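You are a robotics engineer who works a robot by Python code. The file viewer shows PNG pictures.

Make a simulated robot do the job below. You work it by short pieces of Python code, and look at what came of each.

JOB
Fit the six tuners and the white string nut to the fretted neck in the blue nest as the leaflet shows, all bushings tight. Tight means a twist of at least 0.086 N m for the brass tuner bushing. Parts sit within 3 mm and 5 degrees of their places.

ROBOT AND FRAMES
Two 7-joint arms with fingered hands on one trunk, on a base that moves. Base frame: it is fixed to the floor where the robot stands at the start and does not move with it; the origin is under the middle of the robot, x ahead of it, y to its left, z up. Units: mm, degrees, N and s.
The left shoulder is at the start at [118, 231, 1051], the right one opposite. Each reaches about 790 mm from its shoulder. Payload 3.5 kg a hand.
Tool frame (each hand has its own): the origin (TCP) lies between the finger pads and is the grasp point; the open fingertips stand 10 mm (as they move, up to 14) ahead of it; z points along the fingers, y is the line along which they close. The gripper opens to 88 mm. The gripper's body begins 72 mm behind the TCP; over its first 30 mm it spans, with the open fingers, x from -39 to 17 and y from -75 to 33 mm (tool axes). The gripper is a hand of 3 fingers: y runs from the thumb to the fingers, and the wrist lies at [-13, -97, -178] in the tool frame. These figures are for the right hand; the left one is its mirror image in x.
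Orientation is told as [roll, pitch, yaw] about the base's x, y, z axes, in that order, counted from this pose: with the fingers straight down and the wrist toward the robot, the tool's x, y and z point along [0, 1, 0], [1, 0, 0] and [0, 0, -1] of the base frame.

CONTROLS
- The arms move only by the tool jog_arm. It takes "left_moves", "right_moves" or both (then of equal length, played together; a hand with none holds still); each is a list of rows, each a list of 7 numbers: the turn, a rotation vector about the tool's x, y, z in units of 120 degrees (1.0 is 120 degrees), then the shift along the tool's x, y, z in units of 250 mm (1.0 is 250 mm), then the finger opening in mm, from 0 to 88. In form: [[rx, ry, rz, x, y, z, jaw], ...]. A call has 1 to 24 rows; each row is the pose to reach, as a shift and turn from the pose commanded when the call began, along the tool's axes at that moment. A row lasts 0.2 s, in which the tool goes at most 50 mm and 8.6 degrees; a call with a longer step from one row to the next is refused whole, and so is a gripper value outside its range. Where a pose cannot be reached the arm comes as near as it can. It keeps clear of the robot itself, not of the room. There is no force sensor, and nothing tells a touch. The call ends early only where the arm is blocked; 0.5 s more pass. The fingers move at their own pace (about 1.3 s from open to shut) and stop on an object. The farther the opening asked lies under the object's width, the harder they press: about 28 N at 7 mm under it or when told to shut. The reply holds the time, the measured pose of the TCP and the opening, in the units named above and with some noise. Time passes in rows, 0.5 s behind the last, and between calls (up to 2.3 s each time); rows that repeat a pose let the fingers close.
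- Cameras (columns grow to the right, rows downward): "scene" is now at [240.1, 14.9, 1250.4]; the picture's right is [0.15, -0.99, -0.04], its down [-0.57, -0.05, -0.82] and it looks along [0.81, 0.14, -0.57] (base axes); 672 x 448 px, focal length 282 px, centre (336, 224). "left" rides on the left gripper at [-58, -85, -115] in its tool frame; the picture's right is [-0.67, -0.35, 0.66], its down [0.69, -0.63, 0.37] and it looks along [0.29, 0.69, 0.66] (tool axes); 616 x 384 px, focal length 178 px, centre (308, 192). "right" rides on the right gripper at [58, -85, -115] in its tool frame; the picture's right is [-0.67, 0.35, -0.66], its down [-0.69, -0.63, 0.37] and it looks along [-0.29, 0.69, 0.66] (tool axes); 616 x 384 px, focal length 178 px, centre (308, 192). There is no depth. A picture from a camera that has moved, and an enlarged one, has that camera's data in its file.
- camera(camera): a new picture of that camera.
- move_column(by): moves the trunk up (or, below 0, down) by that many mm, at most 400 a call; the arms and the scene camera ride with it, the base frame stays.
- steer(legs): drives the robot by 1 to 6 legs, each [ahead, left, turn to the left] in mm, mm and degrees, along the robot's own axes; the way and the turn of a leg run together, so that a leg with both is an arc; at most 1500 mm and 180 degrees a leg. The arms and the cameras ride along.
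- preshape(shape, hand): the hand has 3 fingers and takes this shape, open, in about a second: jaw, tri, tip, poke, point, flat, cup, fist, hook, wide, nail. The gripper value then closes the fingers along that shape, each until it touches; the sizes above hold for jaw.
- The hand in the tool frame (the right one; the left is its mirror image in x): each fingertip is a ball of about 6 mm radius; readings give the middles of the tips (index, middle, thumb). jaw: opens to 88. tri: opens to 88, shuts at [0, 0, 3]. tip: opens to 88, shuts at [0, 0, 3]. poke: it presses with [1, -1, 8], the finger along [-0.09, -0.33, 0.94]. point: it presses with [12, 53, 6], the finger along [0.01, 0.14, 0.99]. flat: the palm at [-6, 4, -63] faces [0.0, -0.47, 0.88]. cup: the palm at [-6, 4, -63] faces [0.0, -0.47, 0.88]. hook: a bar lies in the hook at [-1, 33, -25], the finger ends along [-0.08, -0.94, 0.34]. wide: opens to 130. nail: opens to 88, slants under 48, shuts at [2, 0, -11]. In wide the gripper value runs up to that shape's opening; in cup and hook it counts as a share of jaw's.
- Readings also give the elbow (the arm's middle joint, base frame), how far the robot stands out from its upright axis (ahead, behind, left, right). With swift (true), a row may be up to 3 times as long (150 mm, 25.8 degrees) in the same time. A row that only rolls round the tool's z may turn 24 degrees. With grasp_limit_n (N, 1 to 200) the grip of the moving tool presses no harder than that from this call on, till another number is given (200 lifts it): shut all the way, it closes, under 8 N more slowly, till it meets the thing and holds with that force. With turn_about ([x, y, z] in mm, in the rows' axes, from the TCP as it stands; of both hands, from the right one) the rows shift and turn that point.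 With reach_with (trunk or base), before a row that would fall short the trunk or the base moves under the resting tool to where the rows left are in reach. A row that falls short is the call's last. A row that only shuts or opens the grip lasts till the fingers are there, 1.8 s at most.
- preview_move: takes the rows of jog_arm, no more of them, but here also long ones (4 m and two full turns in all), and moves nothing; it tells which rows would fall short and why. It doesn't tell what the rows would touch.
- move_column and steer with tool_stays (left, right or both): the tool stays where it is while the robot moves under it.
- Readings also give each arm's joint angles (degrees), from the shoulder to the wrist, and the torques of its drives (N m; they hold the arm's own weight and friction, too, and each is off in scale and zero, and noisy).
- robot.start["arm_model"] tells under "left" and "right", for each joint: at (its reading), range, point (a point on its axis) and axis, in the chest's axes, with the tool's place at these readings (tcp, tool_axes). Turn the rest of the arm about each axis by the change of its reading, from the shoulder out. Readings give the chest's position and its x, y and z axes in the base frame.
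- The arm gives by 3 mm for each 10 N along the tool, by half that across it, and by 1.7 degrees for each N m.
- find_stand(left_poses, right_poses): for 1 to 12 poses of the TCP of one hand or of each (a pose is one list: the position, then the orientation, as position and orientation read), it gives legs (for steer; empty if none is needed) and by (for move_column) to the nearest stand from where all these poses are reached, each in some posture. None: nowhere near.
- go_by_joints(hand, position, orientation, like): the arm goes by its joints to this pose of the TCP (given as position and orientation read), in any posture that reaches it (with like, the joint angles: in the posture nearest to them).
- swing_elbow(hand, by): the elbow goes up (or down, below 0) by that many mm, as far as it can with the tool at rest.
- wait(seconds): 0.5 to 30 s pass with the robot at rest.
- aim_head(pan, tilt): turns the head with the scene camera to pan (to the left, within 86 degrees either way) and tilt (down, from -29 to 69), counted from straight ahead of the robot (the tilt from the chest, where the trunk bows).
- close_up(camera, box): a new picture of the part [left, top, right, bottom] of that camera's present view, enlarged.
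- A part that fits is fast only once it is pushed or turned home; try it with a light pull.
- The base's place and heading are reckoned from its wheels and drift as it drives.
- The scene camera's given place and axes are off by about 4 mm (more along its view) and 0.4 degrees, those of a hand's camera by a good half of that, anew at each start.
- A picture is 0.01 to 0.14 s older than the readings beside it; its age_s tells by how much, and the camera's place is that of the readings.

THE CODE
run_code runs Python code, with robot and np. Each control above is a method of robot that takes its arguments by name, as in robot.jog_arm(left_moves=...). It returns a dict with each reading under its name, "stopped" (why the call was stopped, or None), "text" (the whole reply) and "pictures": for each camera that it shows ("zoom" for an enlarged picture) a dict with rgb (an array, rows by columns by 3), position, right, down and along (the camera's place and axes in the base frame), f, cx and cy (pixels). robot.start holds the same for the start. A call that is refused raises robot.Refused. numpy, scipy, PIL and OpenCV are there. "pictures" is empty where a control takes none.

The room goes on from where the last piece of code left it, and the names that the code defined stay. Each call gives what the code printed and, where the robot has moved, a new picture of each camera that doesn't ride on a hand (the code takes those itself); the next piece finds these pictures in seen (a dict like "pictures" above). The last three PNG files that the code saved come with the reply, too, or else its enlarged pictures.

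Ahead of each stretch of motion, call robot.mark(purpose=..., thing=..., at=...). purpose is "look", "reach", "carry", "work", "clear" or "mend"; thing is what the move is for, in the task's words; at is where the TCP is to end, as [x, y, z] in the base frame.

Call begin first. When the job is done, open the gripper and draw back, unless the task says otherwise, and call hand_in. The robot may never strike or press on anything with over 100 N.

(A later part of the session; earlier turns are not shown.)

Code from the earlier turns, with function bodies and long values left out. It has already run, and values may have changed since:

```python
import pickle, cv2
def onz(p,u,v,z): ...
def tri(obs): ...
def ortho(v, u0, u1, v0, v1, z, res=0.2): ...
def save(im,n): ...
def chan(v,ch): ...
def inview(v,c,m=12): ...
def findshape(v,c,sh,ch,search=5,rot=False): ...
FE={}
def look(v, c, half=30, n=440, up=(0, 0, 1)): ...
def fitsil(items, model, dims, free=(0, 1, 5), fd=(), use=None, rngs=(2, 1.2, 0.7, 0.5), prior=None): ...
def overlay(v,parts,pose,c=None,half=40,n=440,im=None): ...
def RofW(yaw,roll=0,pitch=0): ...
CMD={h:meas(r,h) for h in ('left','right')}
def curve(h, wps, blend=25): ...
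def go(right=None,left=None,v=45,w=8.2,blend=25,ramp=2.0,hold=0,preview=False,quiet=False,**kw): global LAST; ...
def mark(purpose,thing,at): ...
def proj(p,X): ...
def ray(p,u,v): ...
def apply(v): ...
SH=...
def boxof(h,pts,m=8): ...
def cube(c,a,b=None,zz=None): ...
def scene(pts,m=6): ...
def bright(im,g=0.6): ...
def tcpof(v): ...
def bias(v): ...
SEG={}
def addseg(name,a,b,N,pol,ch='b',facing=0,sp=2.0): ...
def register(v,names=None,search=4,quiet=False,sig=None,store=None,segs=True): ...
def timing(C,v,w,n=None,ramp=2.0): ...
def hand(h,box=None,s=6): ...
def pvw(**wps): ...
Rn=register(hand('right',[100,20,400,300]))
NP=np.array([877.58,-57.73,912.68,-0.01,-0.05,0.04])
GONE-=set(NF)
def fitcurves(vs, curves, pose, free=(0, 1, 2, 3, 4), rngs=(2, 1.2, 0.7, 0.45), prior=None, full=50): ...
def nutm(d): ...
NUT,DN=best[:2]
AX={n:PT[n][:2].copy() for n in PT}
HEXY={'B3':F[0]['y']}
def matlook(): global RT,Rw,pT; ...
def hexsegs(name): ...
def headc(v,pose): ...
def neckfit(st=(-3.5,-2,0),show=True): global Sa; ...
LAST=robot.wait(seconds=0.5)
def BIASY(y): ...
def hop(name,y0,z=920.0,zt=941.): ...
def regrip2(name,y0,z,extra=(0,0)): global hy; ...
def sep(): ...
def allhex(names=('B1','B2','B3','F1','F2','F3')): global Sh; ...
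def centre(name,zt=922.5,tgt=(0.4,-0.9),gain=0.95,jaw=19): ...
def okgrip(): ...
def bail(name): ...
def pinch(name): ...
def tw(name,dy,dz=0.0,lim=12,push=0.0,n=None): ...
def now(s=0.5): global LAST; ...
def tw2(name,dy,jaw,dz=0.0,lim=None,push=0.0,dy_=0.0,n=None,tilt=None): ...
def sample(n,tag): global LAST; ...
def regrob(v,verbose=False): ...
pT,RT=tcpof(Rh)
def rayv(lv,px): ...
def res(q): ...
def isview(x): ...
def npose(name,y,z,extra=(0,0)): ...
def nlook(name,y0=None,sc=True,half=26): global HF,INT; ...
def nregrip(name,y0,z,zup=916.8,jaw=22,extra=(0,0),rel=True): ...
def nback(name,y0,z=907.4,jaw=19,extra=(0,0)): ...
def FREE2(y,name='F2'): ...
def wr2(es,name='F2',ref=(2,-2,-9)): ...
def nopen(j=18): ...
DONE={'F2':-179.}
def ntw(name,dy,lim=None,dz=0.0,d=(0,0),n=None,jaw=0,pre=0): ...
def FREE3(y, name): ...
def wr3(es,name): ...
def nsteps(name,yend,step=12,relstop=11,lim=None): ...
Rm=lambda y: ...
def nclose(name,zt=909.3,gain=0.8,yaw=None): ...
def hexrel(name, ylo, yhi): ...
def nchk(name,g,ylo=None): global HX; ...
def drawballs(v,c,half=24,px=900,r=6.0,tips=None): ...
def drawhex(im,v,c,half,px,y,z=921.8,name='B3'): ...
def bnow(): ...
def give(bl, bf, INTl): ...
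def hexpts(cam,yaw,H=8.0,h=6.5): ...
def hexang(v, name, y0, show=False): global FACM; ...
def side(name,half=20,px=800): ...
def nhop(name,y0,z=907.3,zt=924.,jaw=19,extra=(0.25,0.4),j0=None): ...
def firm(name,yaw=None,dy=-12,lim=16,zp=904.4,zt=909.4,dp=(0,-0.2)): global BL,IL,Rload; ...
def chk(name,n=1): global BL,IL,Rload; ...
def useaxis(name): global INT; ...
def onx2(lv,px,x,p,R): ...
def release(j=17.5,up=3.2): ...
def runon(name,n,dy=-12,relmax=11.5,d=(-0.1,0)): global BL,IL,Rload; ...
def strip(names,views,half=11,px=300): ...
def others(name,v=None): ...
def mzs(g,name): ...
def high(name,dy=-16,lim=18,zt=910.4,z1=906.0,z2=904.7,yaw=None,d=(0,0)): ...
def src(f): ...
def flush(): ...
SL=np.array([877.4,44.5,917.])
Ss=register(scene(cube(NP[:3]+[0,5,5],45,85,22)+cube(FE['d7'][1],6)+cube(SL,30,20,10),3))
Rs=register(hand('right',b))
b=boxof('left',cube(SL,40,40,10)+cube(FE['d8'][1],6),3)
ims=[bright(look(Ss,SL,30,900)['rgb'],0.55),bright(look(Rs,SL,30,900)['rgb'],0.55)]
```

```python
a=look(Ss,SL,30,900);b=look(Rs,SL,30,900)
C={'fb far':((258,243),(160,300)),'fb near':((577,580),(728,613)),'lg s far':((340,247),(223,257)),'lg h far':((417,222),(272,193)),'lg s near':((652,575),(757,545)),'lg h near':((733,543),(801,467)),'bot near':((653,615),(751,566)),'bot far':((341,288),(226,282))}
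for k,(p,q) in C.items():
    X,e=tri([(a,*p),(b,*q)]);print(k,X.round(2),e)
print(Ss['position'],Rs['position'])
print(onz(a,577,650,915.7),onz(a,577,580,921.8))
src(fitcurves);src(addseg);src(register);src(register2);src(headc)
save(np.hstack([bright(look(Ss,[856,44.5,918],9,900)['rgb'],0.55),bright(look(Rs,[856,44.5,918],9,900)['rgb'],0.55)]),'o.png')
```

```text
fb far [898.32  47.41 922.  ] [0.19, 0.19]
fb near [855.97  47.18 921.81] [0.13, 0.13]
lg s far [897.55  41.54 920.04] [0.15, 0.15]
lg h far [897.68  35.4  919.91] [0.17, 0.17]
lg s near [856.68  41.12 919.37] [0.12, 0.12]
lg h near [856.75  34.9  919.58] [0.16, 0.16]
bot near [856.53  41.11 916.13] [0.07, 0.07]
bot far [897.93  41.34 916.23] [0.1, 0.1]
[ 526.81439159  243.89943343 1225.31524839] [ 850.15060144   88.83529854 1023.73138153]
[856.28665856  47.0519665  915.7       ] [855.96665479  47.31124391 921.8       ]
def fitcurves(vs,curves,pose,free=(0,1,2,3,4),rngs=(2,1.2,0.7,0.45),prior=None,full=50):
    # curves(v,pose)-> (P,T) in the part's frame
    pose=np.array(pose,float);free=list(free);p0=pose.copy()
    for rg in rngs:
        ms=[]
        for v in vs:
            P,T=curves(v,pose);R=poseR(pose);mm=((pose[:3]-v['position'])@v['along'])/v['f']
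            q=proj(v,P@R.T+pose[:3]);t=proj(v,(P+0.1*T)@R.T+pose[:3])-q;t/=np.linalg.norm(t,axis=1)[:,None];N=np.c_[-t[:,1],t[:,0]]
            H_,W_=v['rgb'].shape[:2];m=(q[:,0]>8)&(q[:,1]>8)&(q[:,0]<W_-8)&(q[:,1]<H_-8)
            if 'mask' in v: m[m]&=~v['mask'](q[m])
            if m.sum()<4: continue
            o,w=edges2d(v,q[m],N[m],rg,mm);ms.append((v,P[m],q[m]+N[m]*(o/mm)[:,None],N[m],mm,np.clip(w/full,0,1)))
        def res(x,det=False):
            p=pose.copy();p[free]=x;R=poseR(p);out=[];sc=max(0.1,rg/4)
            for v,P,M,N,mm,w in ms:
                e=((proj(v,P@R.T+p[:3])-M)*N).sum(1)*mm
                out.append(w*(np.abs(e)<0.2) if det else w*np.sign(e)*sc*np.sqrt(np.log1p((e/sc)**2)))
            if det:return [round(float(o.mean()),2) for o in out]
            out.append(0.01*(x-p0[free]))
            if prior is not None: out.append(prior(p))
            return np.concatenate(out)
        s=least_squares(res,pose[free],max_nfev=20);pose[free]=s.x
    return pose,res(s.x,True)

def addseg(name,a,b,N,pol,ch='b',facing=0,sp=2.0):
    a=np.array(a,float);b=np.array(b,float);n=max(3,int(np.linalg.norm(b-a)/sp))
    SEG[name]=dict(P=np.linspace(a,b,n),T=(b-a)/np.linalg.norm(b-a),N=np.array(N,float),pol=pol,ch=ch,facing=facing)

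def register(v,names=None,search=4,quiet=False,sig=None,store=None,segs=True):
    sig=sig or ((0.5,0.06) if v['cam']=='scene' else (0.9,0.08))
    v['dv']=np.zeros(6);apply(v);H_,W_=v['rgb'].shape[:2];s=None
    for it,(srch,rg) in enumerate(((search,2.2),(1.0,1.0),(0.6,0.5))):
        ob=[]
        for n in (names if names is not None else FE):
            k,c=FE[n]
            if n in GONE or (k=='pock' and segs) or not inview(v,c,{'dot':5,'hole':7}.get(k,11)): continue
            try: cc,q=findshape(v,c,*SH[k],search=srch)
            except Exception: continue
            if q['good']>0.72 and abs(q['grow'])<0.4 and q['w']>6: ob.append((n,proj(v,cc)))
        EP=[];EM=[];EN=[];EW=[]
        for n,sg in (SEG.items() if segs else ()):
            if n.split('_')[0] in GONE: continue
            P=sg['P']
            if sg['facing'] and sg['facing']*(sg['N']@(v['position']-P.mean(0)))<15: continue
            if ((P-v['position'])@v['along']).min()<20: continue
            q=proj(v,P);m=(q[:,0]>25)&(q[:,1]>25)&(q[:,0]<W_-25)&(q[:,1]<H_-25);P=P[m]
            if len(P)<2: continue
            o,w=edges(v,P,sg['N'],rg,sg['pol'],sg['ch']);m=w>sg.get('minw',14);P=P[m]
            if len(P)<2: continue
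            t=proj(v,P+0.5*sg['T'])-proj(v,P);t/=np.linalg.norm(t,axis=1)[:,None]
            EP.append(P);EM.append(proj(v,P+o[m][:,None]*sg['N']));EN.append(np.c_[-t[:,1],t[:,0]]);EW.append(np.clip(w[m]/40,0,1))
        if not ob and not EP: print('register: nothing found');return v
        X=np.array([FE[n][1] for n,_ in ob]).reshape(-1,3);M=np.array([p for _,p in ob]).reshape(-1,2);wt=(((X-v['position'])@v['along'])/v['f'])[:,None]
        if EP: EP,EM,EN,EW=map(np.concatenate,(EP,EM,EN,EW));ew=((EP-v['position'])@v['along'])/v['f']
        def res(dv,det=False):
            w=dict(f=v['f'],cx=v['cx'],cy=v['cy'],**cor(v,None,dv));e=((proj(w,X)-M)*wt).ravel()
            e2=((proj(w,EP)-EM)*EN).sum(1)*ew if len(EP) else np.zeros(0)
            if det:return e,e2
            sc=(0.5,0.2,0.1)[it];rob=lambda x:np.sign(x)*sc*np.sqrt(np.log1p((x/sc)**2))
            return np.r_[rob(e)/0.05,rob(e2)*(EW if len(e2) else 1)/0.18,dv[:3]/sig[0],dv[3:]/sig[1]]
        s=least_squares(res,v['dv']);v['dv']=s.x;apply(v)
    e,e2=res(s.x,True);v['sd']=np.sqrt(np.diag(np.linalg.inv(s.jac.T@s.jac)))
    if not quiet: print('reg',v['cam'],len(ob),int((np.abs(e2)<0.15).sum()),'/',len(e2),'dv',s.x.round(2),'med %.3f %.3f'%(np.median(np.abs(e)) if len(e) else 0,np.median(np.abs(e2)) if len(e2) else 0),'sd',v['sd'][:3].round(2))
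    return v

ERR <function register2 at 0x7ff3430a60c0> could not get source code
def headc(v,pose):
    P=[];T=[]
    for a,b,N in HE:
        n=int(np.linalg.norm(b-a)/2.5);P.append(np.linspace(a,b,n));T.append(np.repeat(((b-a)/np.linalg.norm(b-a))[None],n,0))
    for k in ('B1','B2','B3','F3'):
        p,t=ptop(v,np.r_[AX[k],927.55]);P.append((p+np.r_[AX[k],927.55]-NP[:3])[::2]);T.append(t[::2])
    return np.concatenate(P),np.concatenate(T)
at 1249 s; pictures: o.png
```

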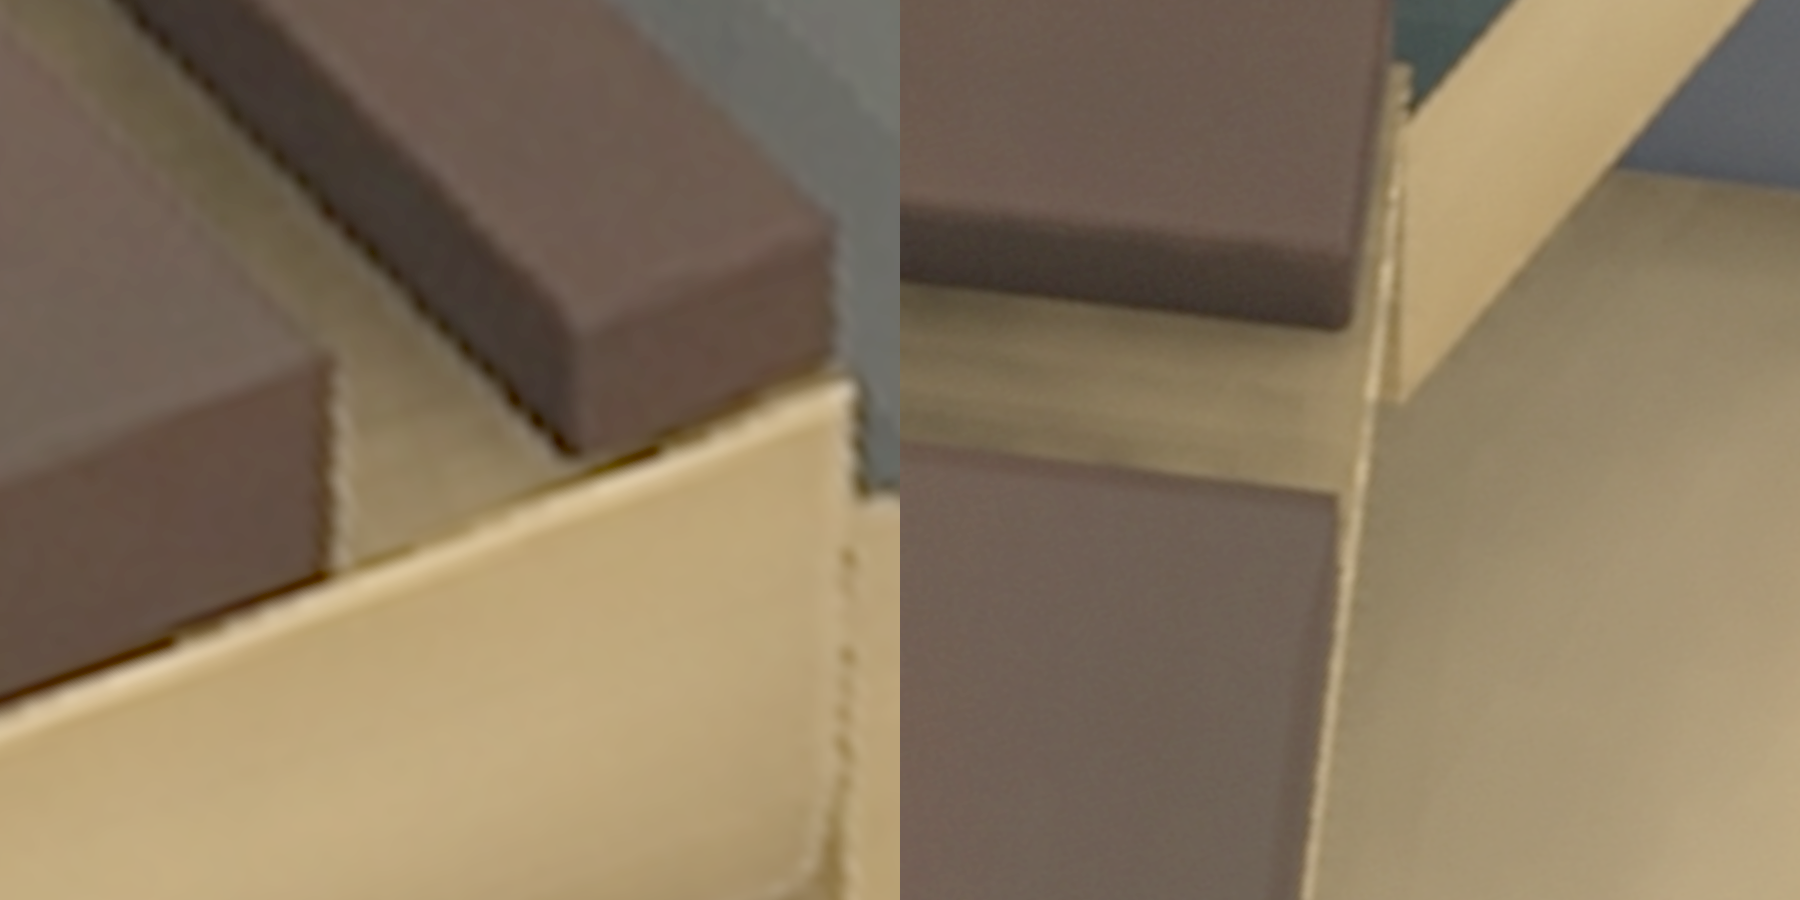

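```python
Sn=register(scene(cube(NUT[:3],45,70,20)+cube(FE['d2'][1],8)+cube(FE['d3'][1],8)+cube(FE['d5'][1],8),3),segs=False)
ps,_,rms=fitsil([(NUT,[Sn])],nutm,DN);print(ps[0].round(2),rms,'was',NUT.round(2))
save(np.hstack([overlay(Sn,nutm(DN),ps[0],c=NUT[:3]+[10,0,5],half=40,n=900),bright(look(Ss,np.r_[AX['F1'],925],45,900)['rgb'],0.6)]),'o.png')
NY=3.44;GOFF=6.0
def nutpick(z,y=NY):
    R=RofW(y);ax=np.array([-np.sin(np.radians(NY)),np.cos(np.radians(NY)),0])
    p=NUT[:3]+GOFF*ax-R@np.array([2.2,-0.8,0])-np.array([-1.2,0,0]);p[2]=z;return p,R
p0,R0=CMD['right'];ph,Rp=nutpick(880)
wr=[(p0+[0,0,26],None,17.5),(np.array([830,70,965.]),-38,15),(ph+[6,-40,45],0,12),(ph,Rp,11)]
l0=CMD['left'][0]
wl=[(l0+[0,0,35],None,20),(np.array([860,400,1005.]),-20,30),(np.array([820,580,1010.]),0,40)]
print(pvw(right=wr,left=wl))
print(pvw(right=wr+[(nutpick(862)[0],Rp,11)]))
print(pvw(right=[(p0+[0,0,26],None,17.5),(np.array([877,44,940.]),-89.7,5),(np.array([877,44,910.]),-89.7,5)]))
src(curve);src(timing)
```

```text
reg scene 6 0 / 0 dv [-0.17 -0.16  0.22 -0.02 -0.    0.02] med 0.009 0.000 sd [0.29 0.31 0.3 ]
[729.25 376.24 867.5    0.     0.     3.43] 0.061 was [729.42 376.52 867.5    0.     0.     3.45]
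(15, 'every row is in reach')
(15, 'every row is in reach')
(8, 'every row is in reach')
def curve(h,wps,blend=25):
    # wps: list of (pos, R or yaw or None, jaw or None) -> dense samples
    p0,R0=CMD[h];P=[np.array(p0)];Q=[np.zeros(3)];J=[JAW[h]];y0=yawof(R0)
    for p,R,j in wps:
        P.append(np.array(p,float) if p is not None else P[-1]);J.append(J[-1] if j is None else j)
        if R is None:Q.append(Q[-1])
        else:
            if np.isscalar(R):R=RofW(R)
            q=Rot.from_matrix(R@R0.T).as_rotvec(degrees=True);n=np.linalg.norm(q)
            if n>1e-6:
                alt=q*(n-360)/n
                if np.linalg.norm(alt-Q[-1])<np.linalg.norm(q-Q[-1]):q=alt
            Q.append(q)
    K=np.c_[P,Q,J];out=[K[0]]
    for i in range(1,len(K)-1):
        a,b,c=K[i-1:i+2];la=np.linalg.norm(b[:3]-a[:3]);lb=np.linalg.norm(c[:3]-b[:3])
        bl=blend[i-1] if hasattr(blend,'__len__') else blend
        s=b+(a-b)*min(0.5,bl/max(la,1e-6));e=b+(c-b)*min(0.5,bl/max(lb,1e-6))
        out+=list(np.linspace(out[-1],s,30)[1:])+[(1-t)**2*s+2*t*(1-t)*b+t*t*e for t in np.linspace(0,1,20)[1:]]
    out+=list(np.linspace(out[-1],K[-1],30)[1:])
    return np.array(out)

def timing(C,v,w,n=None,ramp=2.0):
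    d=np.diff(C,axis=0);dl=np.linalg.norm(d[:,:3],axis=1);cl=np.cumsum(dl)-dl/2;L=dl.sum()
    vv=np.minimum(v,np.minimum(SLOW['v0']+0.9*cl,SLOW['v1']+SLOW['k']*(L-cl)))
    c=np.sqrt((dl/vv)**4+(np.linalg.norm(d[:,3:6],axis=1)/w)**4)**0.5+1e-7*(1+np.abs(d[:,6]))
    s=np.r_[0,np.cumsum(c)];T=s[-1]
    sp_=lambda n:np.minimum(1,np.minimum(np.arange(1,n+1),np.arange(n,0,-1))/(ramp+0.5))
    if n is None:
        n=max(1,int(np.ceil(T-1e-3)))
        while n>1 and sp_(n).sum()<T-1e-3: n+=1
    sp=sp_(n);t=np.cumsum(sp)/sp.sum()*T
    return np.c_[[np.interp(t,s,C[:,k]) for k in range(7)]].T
at 1249 s; pictures: scene, o.png
```

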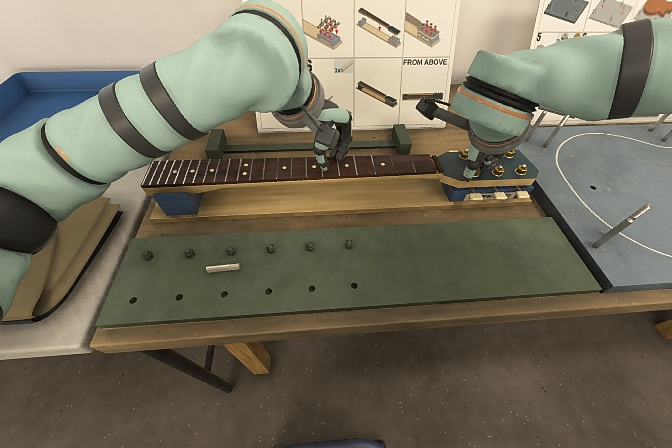

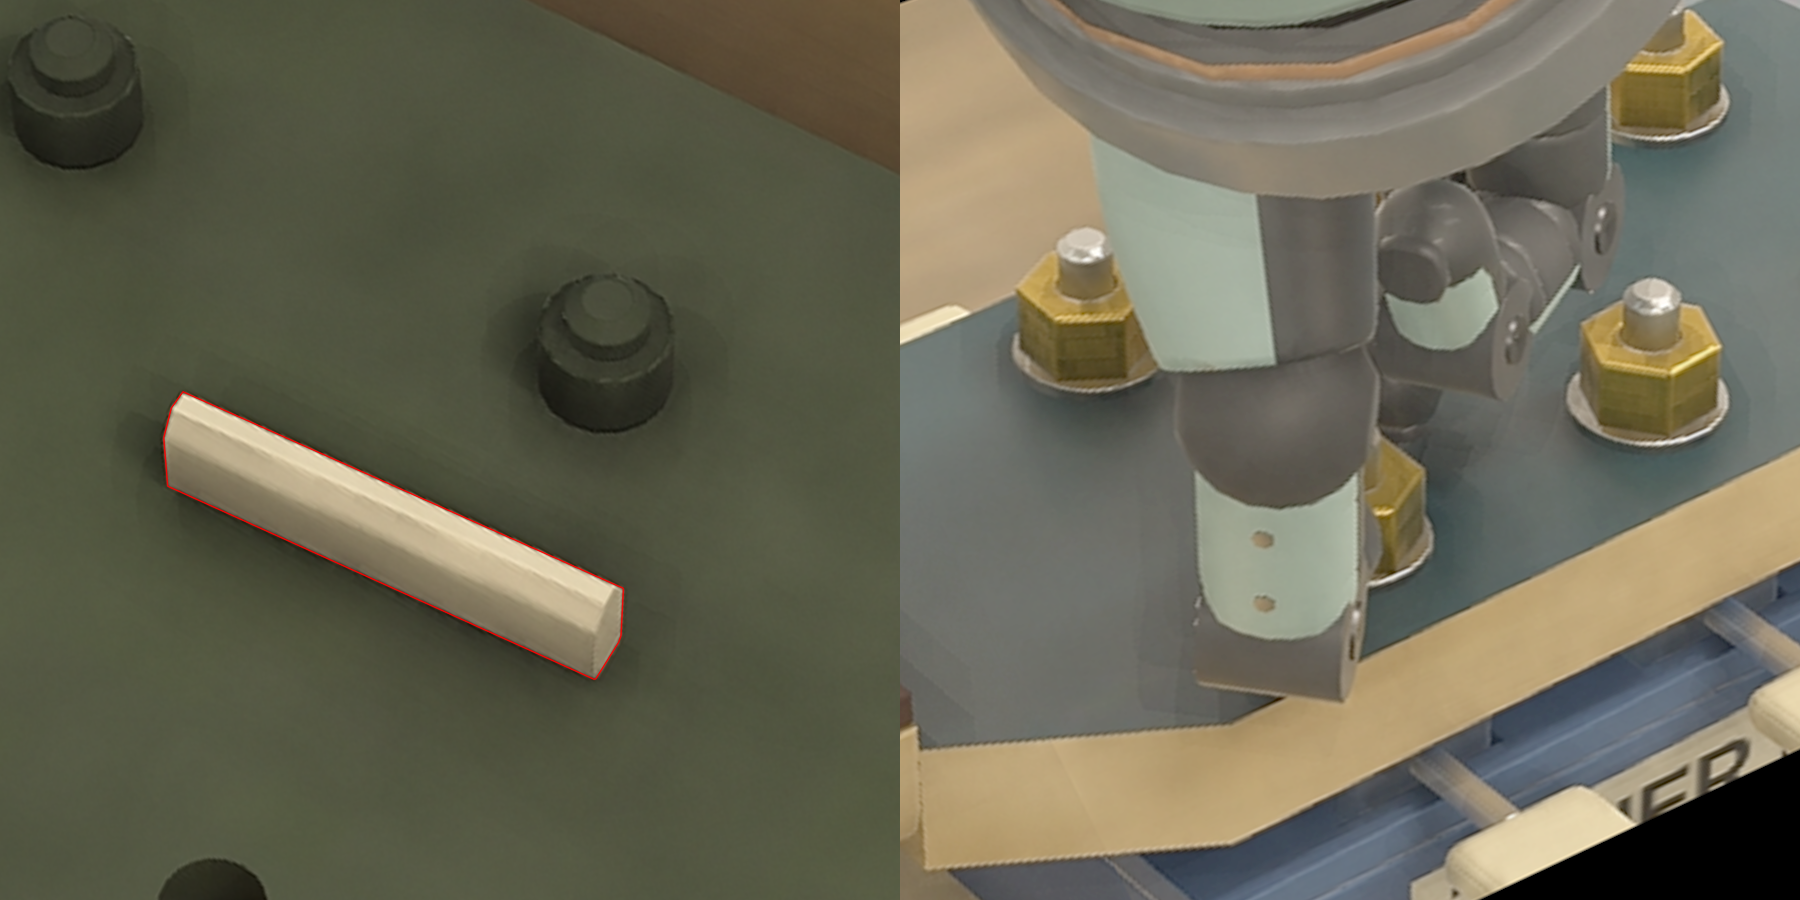

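```python
NUT=ps[0].copy();ph,Rp=nutpick(879)
wr=[(p0+[0,0,32],None,17.5),(np.array([830,70,965.]),-38,15),(ph+[6,-40,45],0,12),(ph,Rp,11)]
mark('reach','white string nut',ph)
go(right=wr,left=wl,v=45,blend=[12,40,25],ramp=1.5)
def nutviews(c,extra=()):
    global Rn,Sn,pT,RT
    Rn=hand('right',boxof('right',cube(c,32,32,16),4))
    Sn=register(scene(cube(c,35,45,25)+list(extra),3),segs=False)
    pT,RT=tcpof(Rn)
nutviews(NUT[:3]+[0,0,10],cube(FE['d2'][1],8)+cube(FE['d1'][1],8)+cube(FE['d5'][1],8)+cube(FE['d7'][1],8))
pr,_,rms=fitsil([(NUT,[Rn])],nutm,DN,free=(0,1,2,5),rngs=(3,2,1.2,0.7,0.5));print(pr[0].round(2),rms,'tcp',pT.round(2),'nut in tool',(RT.T@(pr[0][:3]-pT)).round(2),LAST['right_fingertips'],LAST['right_joint angles'])
save(np.hstack([overlay(Sn,nutm(DN),NUT,c=NUT[:3]+[0,0,12],half=36,n=900),overlay(Rn,nutm(DN),pr[0],c=NUT[:3]+[0,0,12],half=36,n=900)]),'o.png')
```

```text
right t 1253.4 p [729.47 380.72 882.5 ] yaw 3.2 err [-1.55  0.64  3.5 ] [ 0.08  0.31 -0.19] open 11.3 
left t 1253.4 p [ 819.41  580.83 1008.4 ] yaw -0.3 err [-0.59  0.83 -1.6 ] [-0.4   0.   -0.25] open 38.5 
register: nothing found
[730.18 375.23 865.85   0.     0.     3.58] 0.062 tcp [729.74 380.18 881.93] nut in tool [-5.    0.24 16.07] [[3.4, 12.1, -10.7], [-7.6, -2.7, -38.6], [1.4, -11.8, -11.3]] [136.6, 18.5, -96.4, 104.8, -128.9, 88.2, -89.3]
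at 1253 s; pictures: scene, o.png
```

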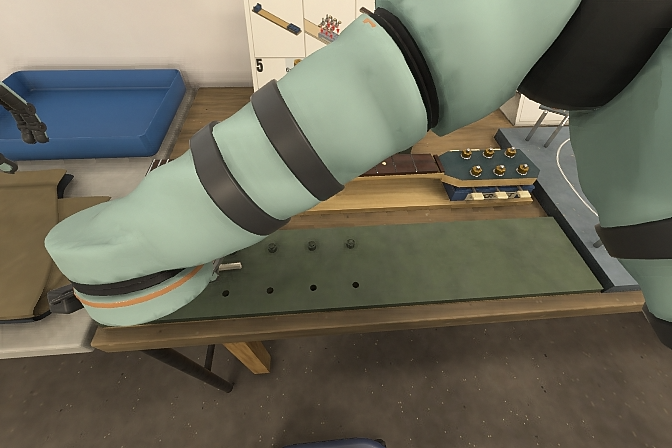

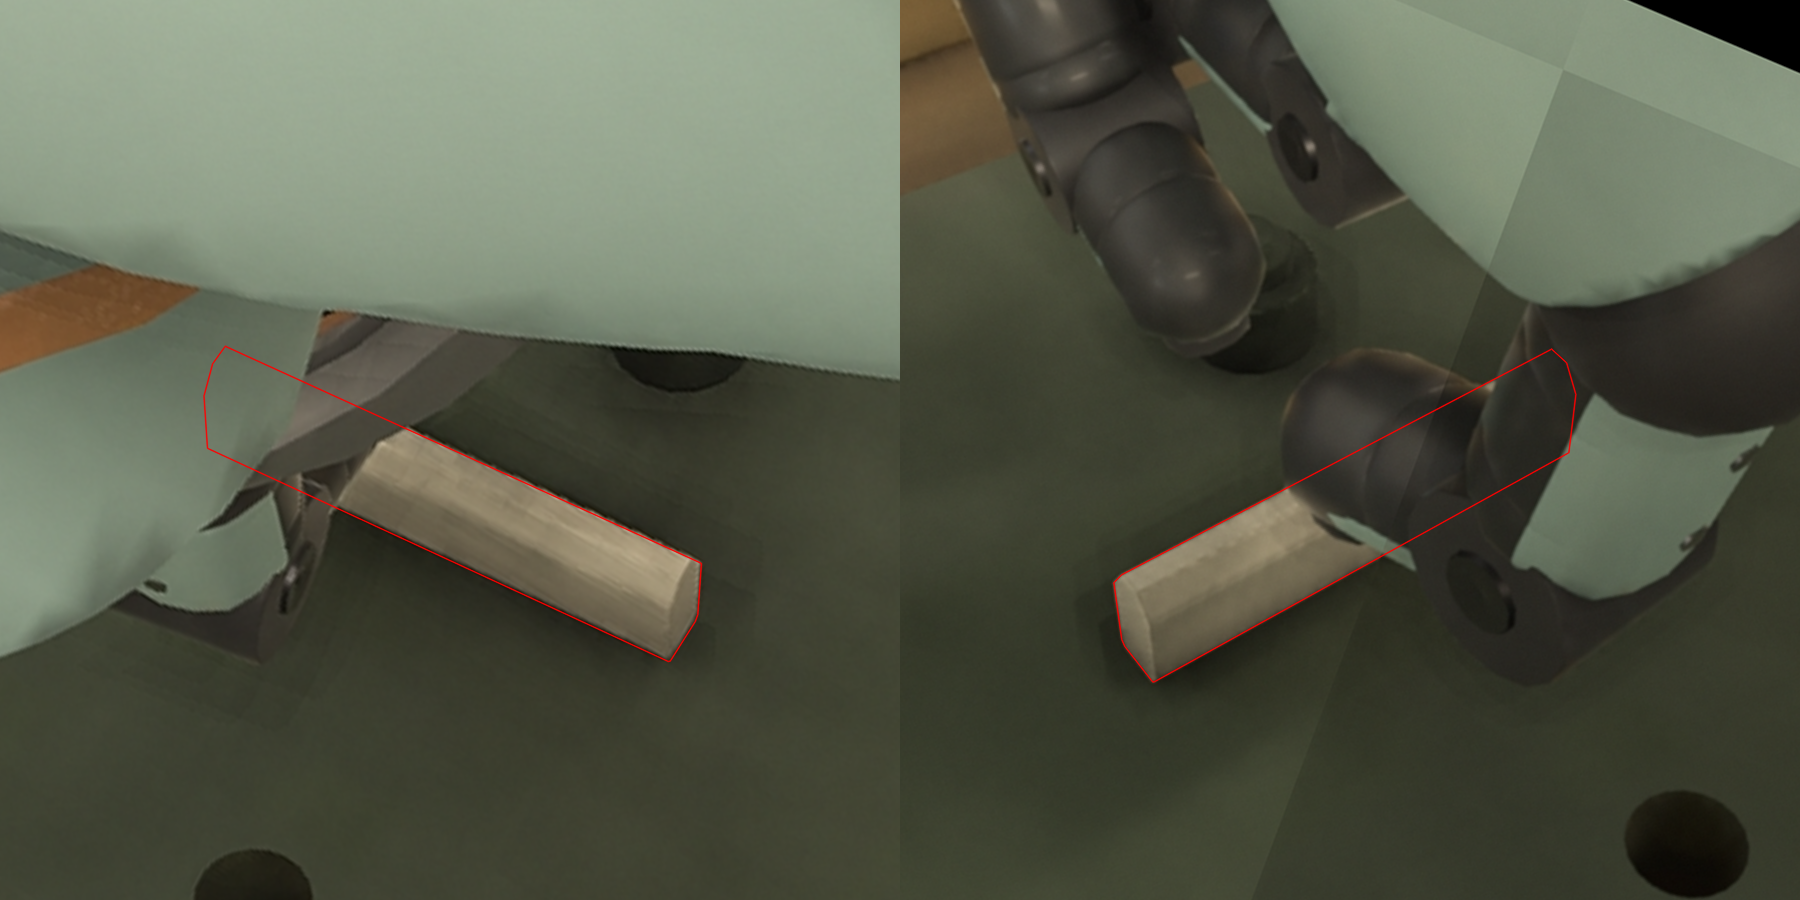

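```python
print(SH,GONE);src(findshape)
Rn=hand('right',[40,0,480,384]);Rn=register(Rn,segs=False)
pT,RT=tcpof(Rn);print(pT.round(2),bias(Rn))
pr,_,rms=fitsil([(NUT,[Rn])],nutm,DN,free=(0,1,5),rngs=(2,1.2,0.7,0.5));print(pr[0].round(2),rms,'nut in tool',(RT.T@(pr[0][:3]-pT)).round(2))
save(np.hstack([bright(ortho(Rn,670,790,300,450,867.5,0.15),0.5),bright(ortho(Sn,670,790,300,450,867.5,0.15),0.5)]),'o.png')
```

```text
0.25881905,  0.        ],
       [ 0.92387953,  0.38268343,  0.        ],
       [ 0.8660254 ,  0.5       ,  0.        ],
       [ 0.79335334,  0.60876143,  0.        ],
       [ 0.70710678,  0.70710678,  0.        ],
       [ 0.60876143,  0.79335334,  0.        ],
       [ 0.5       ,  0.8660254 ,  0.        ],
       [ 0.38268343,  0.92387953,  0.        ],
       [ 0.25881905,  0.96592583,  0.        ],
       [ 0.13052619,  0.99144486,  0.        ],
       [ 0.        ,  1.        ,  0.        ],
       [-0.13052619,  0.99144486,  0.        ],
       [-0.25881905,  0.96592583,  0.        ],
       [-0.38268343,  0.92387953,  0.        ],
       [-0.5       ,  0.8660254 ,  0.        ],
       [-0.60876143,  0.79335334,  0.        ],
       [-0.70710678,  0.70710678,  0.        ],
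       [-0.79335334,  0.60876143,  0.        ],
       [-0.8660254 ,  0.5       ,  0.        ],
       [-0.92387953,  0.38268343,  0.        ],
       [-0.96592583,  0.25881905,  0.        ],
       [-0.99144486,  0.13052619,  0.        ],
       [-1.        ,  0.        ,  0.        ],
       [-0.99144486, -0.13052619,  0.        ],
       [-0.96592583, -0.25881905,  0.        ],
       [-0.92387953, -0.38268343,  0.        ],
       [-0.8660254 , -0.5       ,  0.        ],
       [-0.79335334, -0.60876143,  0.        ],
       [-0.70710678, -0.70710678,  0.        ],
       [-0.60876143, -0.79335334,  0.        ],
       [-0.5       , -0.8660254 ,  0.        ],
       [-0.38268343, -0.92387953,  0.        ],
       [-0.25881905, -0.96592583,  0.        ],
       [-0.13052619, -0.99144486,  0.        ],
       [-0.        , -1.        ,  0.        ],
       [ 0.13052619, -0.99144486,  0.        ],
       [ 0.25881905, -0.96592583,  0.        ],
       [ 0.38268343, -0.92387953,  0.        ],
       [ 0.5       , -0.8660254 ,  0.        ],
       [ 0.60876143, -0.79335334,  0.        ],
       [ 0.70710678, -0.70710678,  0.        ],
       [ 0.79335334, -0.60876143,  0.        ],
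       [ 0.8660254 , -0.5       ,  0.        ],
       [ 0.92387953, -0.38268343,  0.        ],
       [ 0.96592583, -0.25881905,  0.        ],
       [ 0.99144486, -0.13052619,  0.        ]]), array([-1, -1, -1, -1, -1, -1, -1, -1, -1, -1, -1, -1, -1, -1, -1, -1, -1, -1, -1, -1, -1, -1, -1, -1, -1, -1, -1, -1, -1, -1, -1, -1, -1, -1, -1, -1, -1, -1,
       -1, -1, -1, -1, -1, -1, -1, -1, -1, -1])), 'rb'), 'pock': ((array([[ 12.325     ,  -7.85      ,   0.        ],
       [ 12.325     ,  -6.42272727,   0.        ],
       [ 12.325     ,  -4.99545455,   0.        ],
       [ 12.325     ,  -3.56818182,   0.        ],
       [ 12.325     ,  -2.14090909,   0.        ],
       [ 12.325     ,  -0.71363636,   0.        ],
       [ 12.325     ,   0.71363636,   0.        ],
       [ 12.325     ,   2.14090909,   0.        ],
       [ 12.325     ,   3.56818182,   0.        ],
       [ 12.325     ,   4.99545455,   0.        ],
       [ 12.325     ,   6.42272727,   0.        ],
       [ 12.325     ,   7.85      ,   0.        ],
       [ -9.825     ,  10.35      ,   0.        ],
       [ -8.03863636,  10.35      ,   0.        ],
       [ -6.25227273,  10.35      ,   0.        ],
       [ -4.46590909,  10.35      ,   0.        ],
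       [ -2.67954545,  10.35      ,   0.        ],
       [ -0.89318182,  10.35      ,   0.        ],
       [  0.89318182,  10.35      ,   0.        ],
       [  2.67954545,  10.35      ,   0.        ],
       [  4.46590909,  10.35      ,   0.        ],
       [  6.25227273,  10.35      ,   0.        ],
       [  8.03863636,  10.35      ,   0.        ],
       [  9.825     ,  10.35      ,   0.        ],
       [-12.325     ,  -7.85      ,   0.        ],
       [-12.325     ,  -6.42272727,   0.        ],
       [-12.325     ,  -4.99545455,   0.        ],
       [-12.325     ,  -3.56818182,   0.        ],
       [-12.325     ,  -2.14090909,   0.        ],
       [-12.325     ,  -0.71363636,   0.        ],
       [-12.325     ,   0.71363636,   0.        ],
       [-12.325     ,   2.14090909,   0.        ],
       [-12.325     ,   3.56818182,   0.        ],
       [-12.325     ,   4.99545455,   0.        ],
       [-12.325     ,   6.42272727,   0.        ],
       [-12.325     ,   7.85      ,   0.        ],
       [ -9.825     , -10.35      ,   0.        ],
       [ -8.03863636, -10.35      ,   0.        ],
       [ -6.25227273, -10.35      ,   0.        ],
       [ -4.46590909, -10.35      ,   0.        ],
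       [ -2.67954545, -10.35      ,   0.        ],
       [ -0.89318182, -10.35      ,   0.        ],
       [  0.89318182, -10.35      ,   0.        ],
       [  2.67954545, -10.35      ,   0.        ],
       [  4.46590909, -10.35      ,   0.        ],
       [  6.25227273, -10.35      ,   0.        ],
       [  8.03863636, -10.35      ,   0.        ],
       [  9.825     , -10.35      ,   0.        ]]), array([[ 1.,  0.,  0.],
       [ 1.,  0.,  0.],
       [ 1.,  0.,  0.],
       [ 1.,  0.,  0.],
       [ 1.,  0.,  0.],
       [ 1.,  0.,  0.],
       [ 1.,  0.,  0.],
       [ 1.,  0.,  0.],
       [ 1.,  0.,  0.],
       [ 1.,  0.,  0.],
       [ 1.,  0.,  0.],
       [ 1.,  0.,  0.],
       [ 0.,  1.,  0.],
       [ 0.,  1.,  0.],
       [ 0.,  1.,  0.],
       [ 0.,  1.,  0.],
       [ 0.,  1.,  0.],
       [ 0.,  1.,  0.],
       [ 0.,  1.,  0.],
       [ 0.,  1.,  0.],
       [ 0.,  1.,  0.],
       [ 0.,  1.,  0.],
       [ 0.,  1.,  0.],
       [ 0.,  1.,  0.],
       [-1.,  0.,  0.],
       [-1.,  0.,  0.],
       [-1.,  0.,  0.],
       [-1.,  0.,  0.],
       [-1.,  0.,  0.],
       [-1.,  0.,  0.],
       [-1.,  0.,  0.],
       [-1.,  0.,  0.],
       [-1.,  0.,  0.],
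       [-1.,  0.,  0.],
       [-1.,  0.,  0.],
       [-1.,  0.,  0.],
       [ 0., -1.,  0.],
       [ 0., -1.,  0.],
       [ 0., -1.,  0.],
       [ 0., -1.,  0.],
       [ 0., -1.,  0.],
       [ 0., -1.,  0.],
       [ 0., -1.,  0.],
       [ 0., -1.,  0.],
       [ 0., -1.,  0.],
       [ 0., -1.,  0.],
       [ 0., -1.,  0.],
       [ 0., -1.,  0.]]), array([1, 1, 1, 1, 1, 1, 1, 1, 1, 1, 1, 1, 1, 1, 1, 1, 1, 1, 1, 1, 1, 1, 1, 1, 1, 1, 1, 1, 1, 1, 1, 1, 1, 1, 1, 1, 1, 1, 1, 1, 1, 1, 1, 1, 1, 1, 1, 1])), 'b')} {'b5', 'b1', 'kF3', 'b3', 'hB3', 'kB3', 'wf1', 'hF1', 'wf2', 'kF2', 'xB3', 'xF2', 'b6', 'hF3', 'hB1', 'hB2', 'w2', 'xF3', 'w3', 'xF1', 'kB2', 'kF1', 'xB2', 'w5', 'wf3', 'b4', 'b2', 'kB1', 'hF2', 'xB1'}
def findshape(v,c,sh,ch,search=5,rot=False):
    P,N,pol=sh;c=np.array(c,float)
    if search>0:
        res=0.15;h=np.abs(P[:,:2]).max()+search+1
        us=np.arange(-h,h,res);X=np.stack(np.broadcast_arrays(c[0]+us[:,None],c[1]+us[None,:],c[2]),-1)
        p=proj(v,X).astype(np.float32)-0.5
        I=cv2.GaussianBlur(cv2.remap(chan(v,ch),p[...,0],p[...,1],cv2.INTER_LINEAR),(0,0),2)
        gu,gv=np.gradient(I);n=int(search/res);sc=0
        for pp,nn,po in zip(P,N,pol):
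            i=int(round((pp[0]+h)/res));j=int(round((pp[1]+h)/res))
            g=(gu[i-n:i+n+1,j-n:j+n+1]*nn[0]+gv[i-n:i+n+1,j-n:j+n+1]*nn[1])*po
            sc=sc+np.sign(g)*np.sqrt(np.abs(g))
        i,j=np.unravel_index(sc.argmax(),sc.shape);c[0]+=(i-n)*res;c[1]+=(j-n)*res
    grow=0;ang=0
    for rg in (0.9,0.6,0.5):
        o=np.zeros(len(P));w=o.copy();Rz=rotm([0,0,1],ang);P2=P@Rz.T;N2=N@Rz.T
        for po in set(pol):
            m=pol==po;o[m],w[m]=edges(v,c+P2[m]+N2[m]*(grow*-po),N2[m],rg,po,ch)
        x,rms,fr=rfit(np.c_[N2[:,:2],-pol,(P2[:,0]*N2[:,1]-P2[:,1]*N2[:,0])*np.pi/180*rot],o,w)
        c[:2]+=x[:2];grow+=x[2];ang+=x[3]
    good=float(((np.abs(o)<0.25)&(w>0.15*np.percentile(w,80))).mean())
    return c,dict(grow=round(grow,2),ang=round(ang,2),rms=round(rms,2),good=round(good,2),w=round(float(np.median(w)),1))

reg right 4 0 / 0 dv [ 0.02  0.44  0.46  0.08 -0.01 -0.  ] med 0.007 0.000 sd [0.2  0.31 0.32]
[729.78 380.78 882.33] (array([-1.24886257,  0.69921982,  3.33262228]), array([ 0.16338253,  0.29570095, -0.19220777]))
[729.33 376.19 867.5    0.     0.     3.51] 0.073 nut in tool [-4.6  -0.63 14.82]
at 1253 s; pictures: o.png
```

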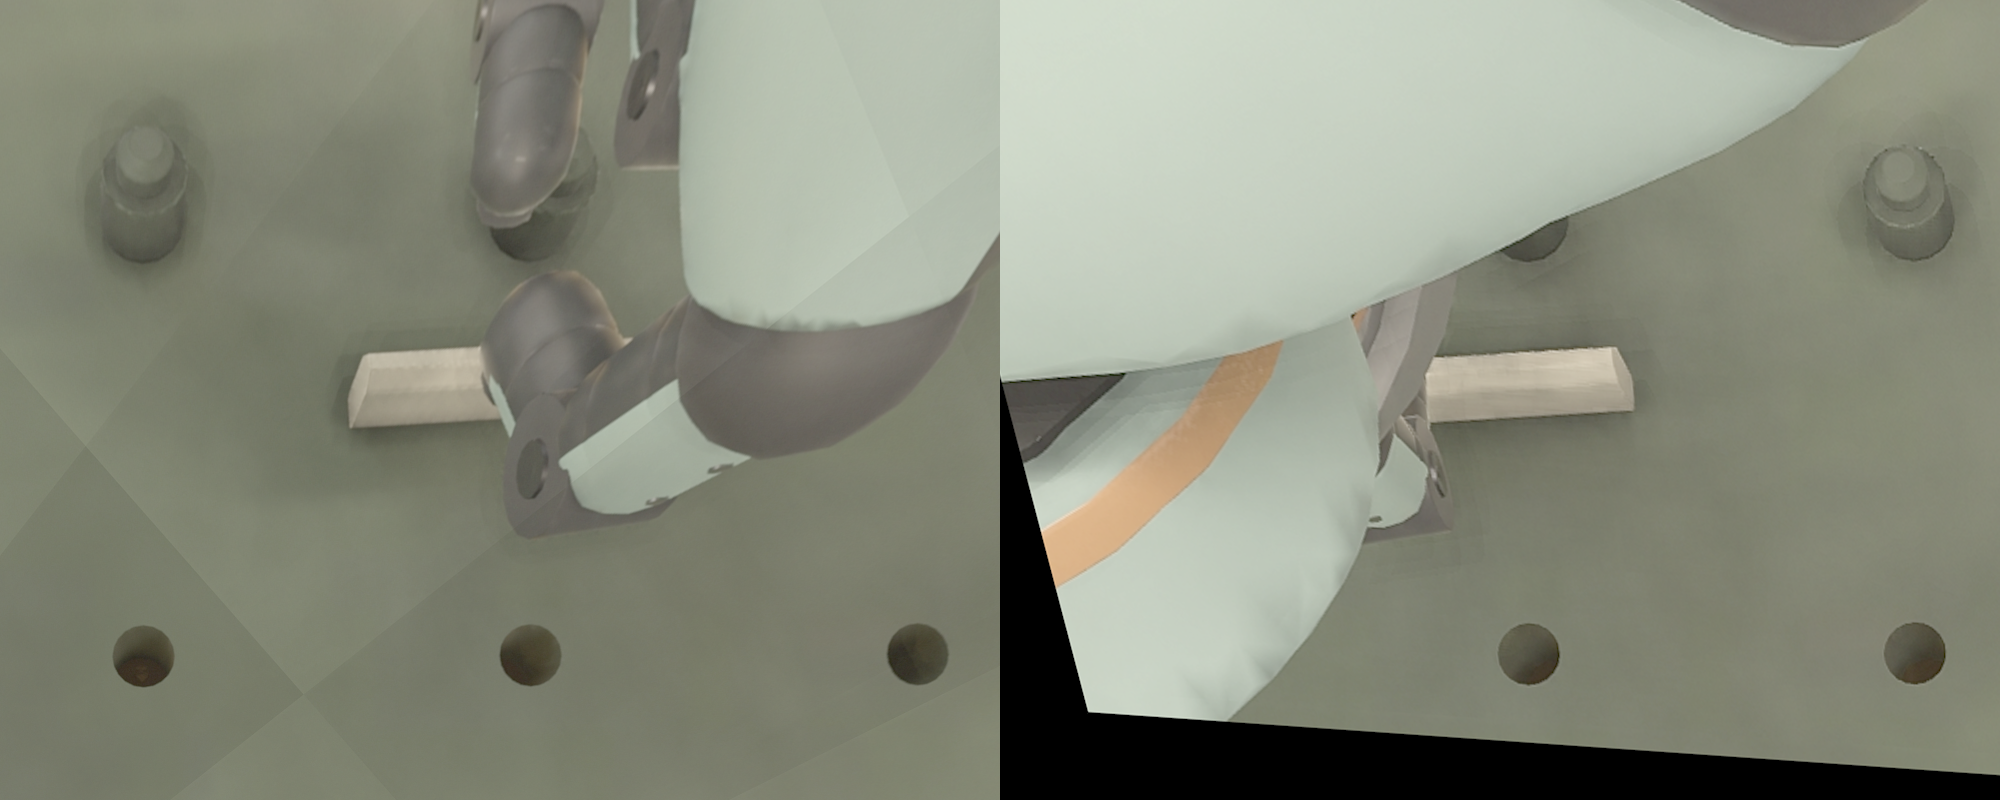

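```python
P_,N_,pol_=SH['dot'][0];SH['mh']=((N_*4.55,N_,-pol_),'g' if True else 'b')
try: chan(Rn,'g')
except Exception as e: SH['mh']=(SH['mh'][0],'b');print(e)
for k in range(1,7):
    c=np.r_[FE['b%d'%k][1][:2],867.5];FE['m%d'%k]=('mh',c)
    if inview(Rn,c,8): print(k,*findshape(Rn,c,*SH['mh'],search=2),c)
p0,R0=CMD['right'];p1=p0+[-0.1,0,0];p1[2]=861.7
mark('reach','white string nut',p1)
go(right=[(p1,None,11)],v=8,ramp=1.0)
def nlookmat(free=(0,1,5),init=None):
    global Rn,pT,RT,NQ
    Rn=register(hand('right',[40,0,480,384]),segs=False);pT,RT=tcpof(Rn)
    pr,_,rms=fitsil([(NUT if init is None else init,[Rn])],nutm,DN,free=free,rngs=(2,1.2,0.7,0.5));NQ=pr[0]
    print('tcp',pT.round(2),'bias',bias(Rn)[0].round(2),'nut',NQ.round(2),rms,'nut in tool',(RT.T@(NQ[:3]-pT)).round(2),LAST['right_opening'],LAST['right_fingertips'])
    c=pT+[0,0,10];Sn=apply(scene(cube(c,35,45,25),3))
    save(np.hstack([bright(look(Sn,c,30,900)['rgb'],0.6),bright(overlay(Rn,nutm(DN),NQ,c=c,half=30,n=900),0.6)]),'o.png');return Sn
Sn=nlookmat()
```

```text
1 [691.37927695 486.47470895 867.5       ] {'grow': -0.07, 'ang': 0.0, 'rms': 0.02, 'good': 1.0, 'w': 81.6} [691.59969126 486.7106827  867.5       ]
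2 [691.54110862 428.47009719 867.5       ] {'grow': -0.07, 'ang': 0.0, 'rms': 0.02, 'good': 1.0, 'w': 66.0} [691.75385579 428.75325431 867.5       ]
3 [691.69704483 370.41376231 867.5       ] {'grow': -0.06, 'ang': 0.0, 'rms': 0.02, 'good': 1.0, 'w': 62.7} [691.90121364 370.79982481 867.5       ]
4 [691.85297784 312.32505601 867.5       ] {'grow': -0.06, 'ang': 0.0, 'rms': 0.02, 'good': 1.0, 'w': 72.2} [692.06520918 312.83564851 867.5       ]
5 [692.00763935 254.20237122 867.5       ] {'grow': -0.04, 'ang': 0.0, 'rms': 0.03, 'good': 1.0, 'w': 80.0} [692.21127119 254.86470047 867.5       ]
right t 1254.5 p [729.84 380.38 863.2 ] yaw 3.2 err [-1.08  0.3   1.5 ] [ 0.08  0.31 -0.19] open 11.3 
reg right 10 0 / 0 dv [-0.01  0.3   0.42  0.05 -0.06 -0.08] med 0.027 0.000 sd [0.04 0.08 0.07]
tcp [729.76 381.02 864.24] bias [-1.16  0.93  2.54] nut [729.43 376.45 867.5    0.     0.     3.29] 0.06 nut in tool [-4.53 -0.6  -3.27] 11.3 [[3.4, 12.1, -10.7], [-7.6, -2.7, -38.6], [1.4, -11.8, -11.3]]
at 1255 s; pictures: scene, o.png
```

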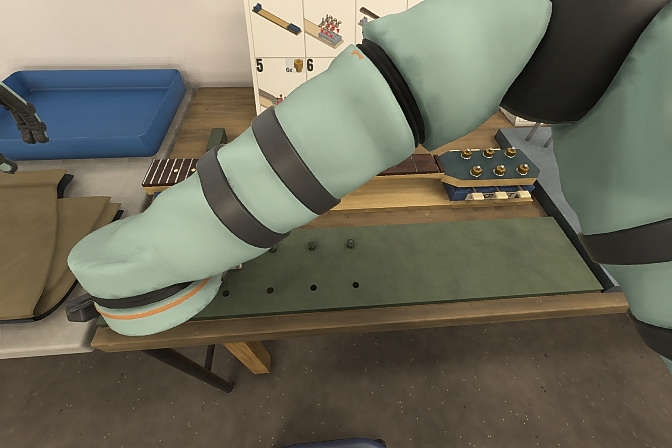

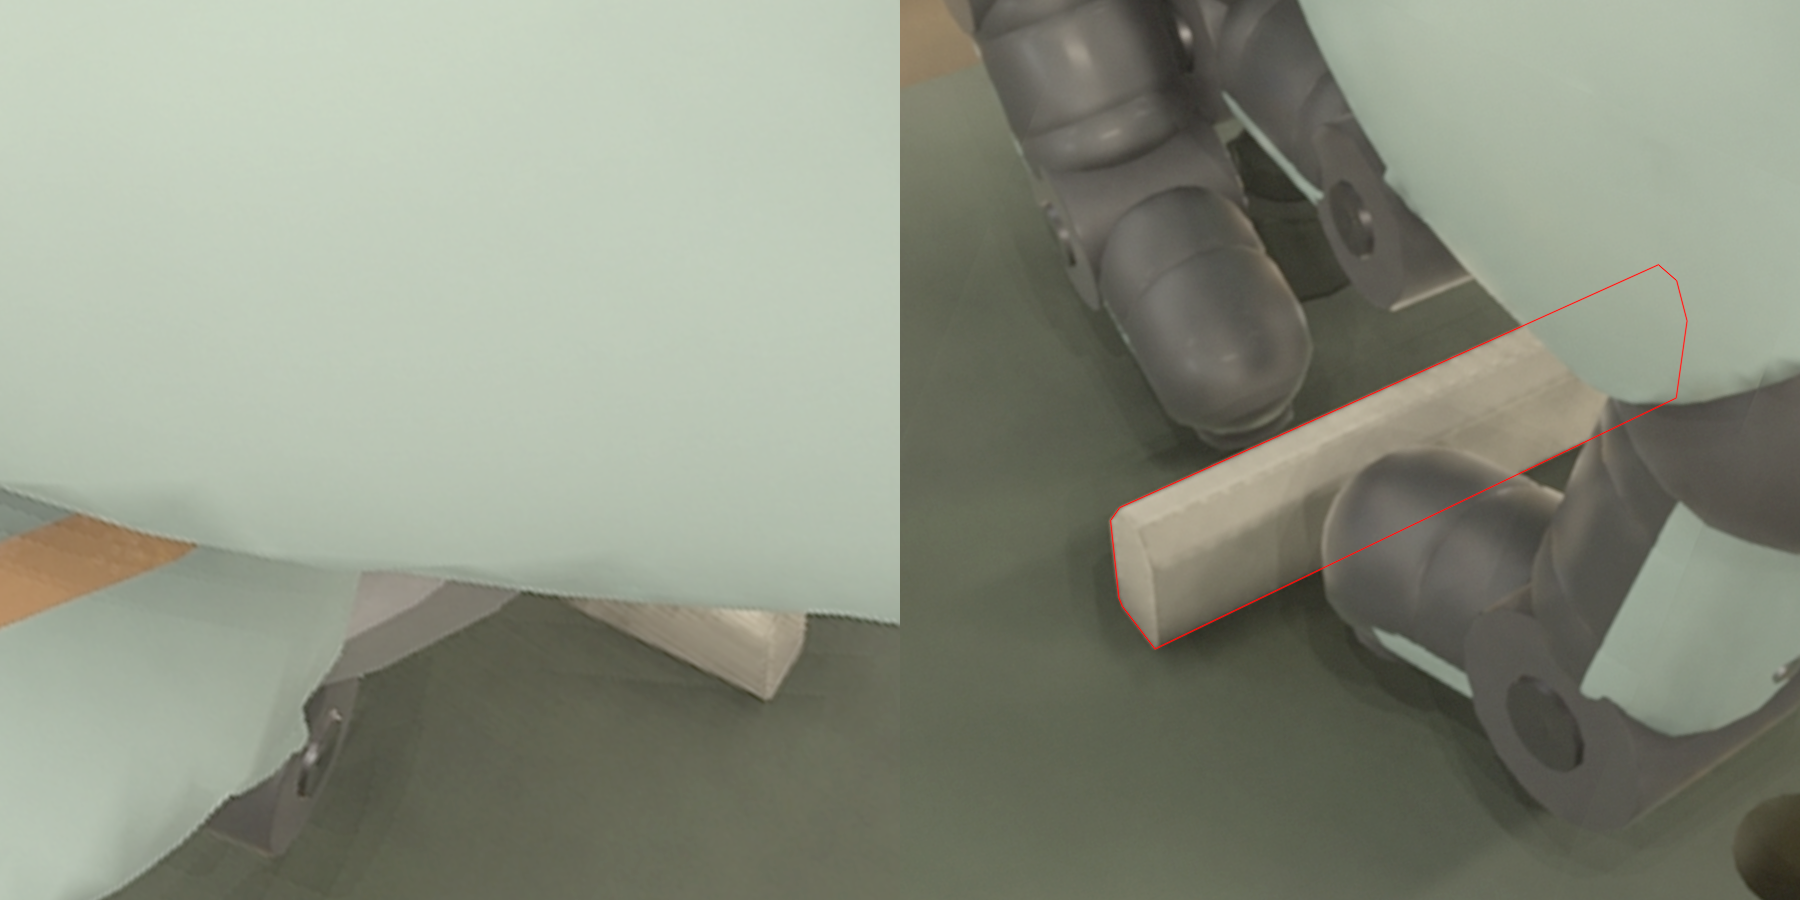

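```python
c=pT+[0,0,10];lv=look(Rn,c,30,900);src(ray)
def onx(lv,px,x):
    o,d=ray(lv,*px);o=RT.T@(o-pT);d=RT.T@d;return (o+d*(x-o[0])/d[0]).round(2)
for nm,px,xs in (('idx nail mid',(355,441),(2,3)),('idx nail left',(300,440),(5,6,7)),('idx nail right',(393,420),(-1,-2)),('idx ball',(333,350),(2,3)),('th ball',(497,530),(1.5,2.5)),('th nail',(497,660),(4,5,6)),('th nail front',(456,630),(4,5,6))):
    print(nm,[onx(lv,px,x) for x in xs])
im=bright(look(Rn,c+[0,0,-1],14,1100)['rgb'],0.45);lv2=look(Rn,c+[0,0,-1],14,1100)
for t in LAST['right_fingertips'][::2]:
    X=pT+RT@np.array(t);q=proj(lv2,X);r=6*lv2['f']/np.linalg.norm(X-lv2['position']);cv2.circle(im,(int(q[0]),int(q[1])),int(r),(255,0,0),1,cv2.LINE_AA)
save(im,'o.png')
```

```text
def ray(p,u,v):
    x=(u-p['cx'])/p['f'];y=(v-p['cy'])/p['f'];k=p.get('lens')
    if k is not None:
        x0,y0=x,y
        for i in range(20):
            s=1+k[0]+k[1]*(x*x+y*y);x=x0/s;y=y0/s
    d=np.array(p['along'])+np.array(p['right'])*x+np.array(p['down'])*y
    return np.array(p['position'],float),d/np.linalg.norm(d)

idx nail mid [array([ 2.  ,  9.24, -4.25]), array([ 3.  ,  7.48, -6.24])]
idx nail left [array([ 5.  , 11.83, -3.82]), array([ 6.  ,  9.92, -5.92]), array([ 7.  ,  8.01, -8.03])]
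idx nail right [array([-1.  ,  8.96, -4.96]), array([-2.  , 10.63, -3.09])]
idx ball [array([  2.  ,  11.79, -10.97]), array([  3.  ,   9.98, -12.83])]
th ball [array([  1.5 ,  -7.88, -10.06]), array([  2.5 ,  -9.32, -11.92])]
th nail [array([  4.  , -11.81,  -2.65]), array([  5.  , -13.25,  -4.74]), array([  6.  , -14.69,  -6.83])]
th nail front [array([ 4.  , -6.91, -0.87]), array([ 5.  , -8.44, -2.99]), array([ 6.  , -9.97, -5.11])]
at 1255 s; pictures: o.png
```

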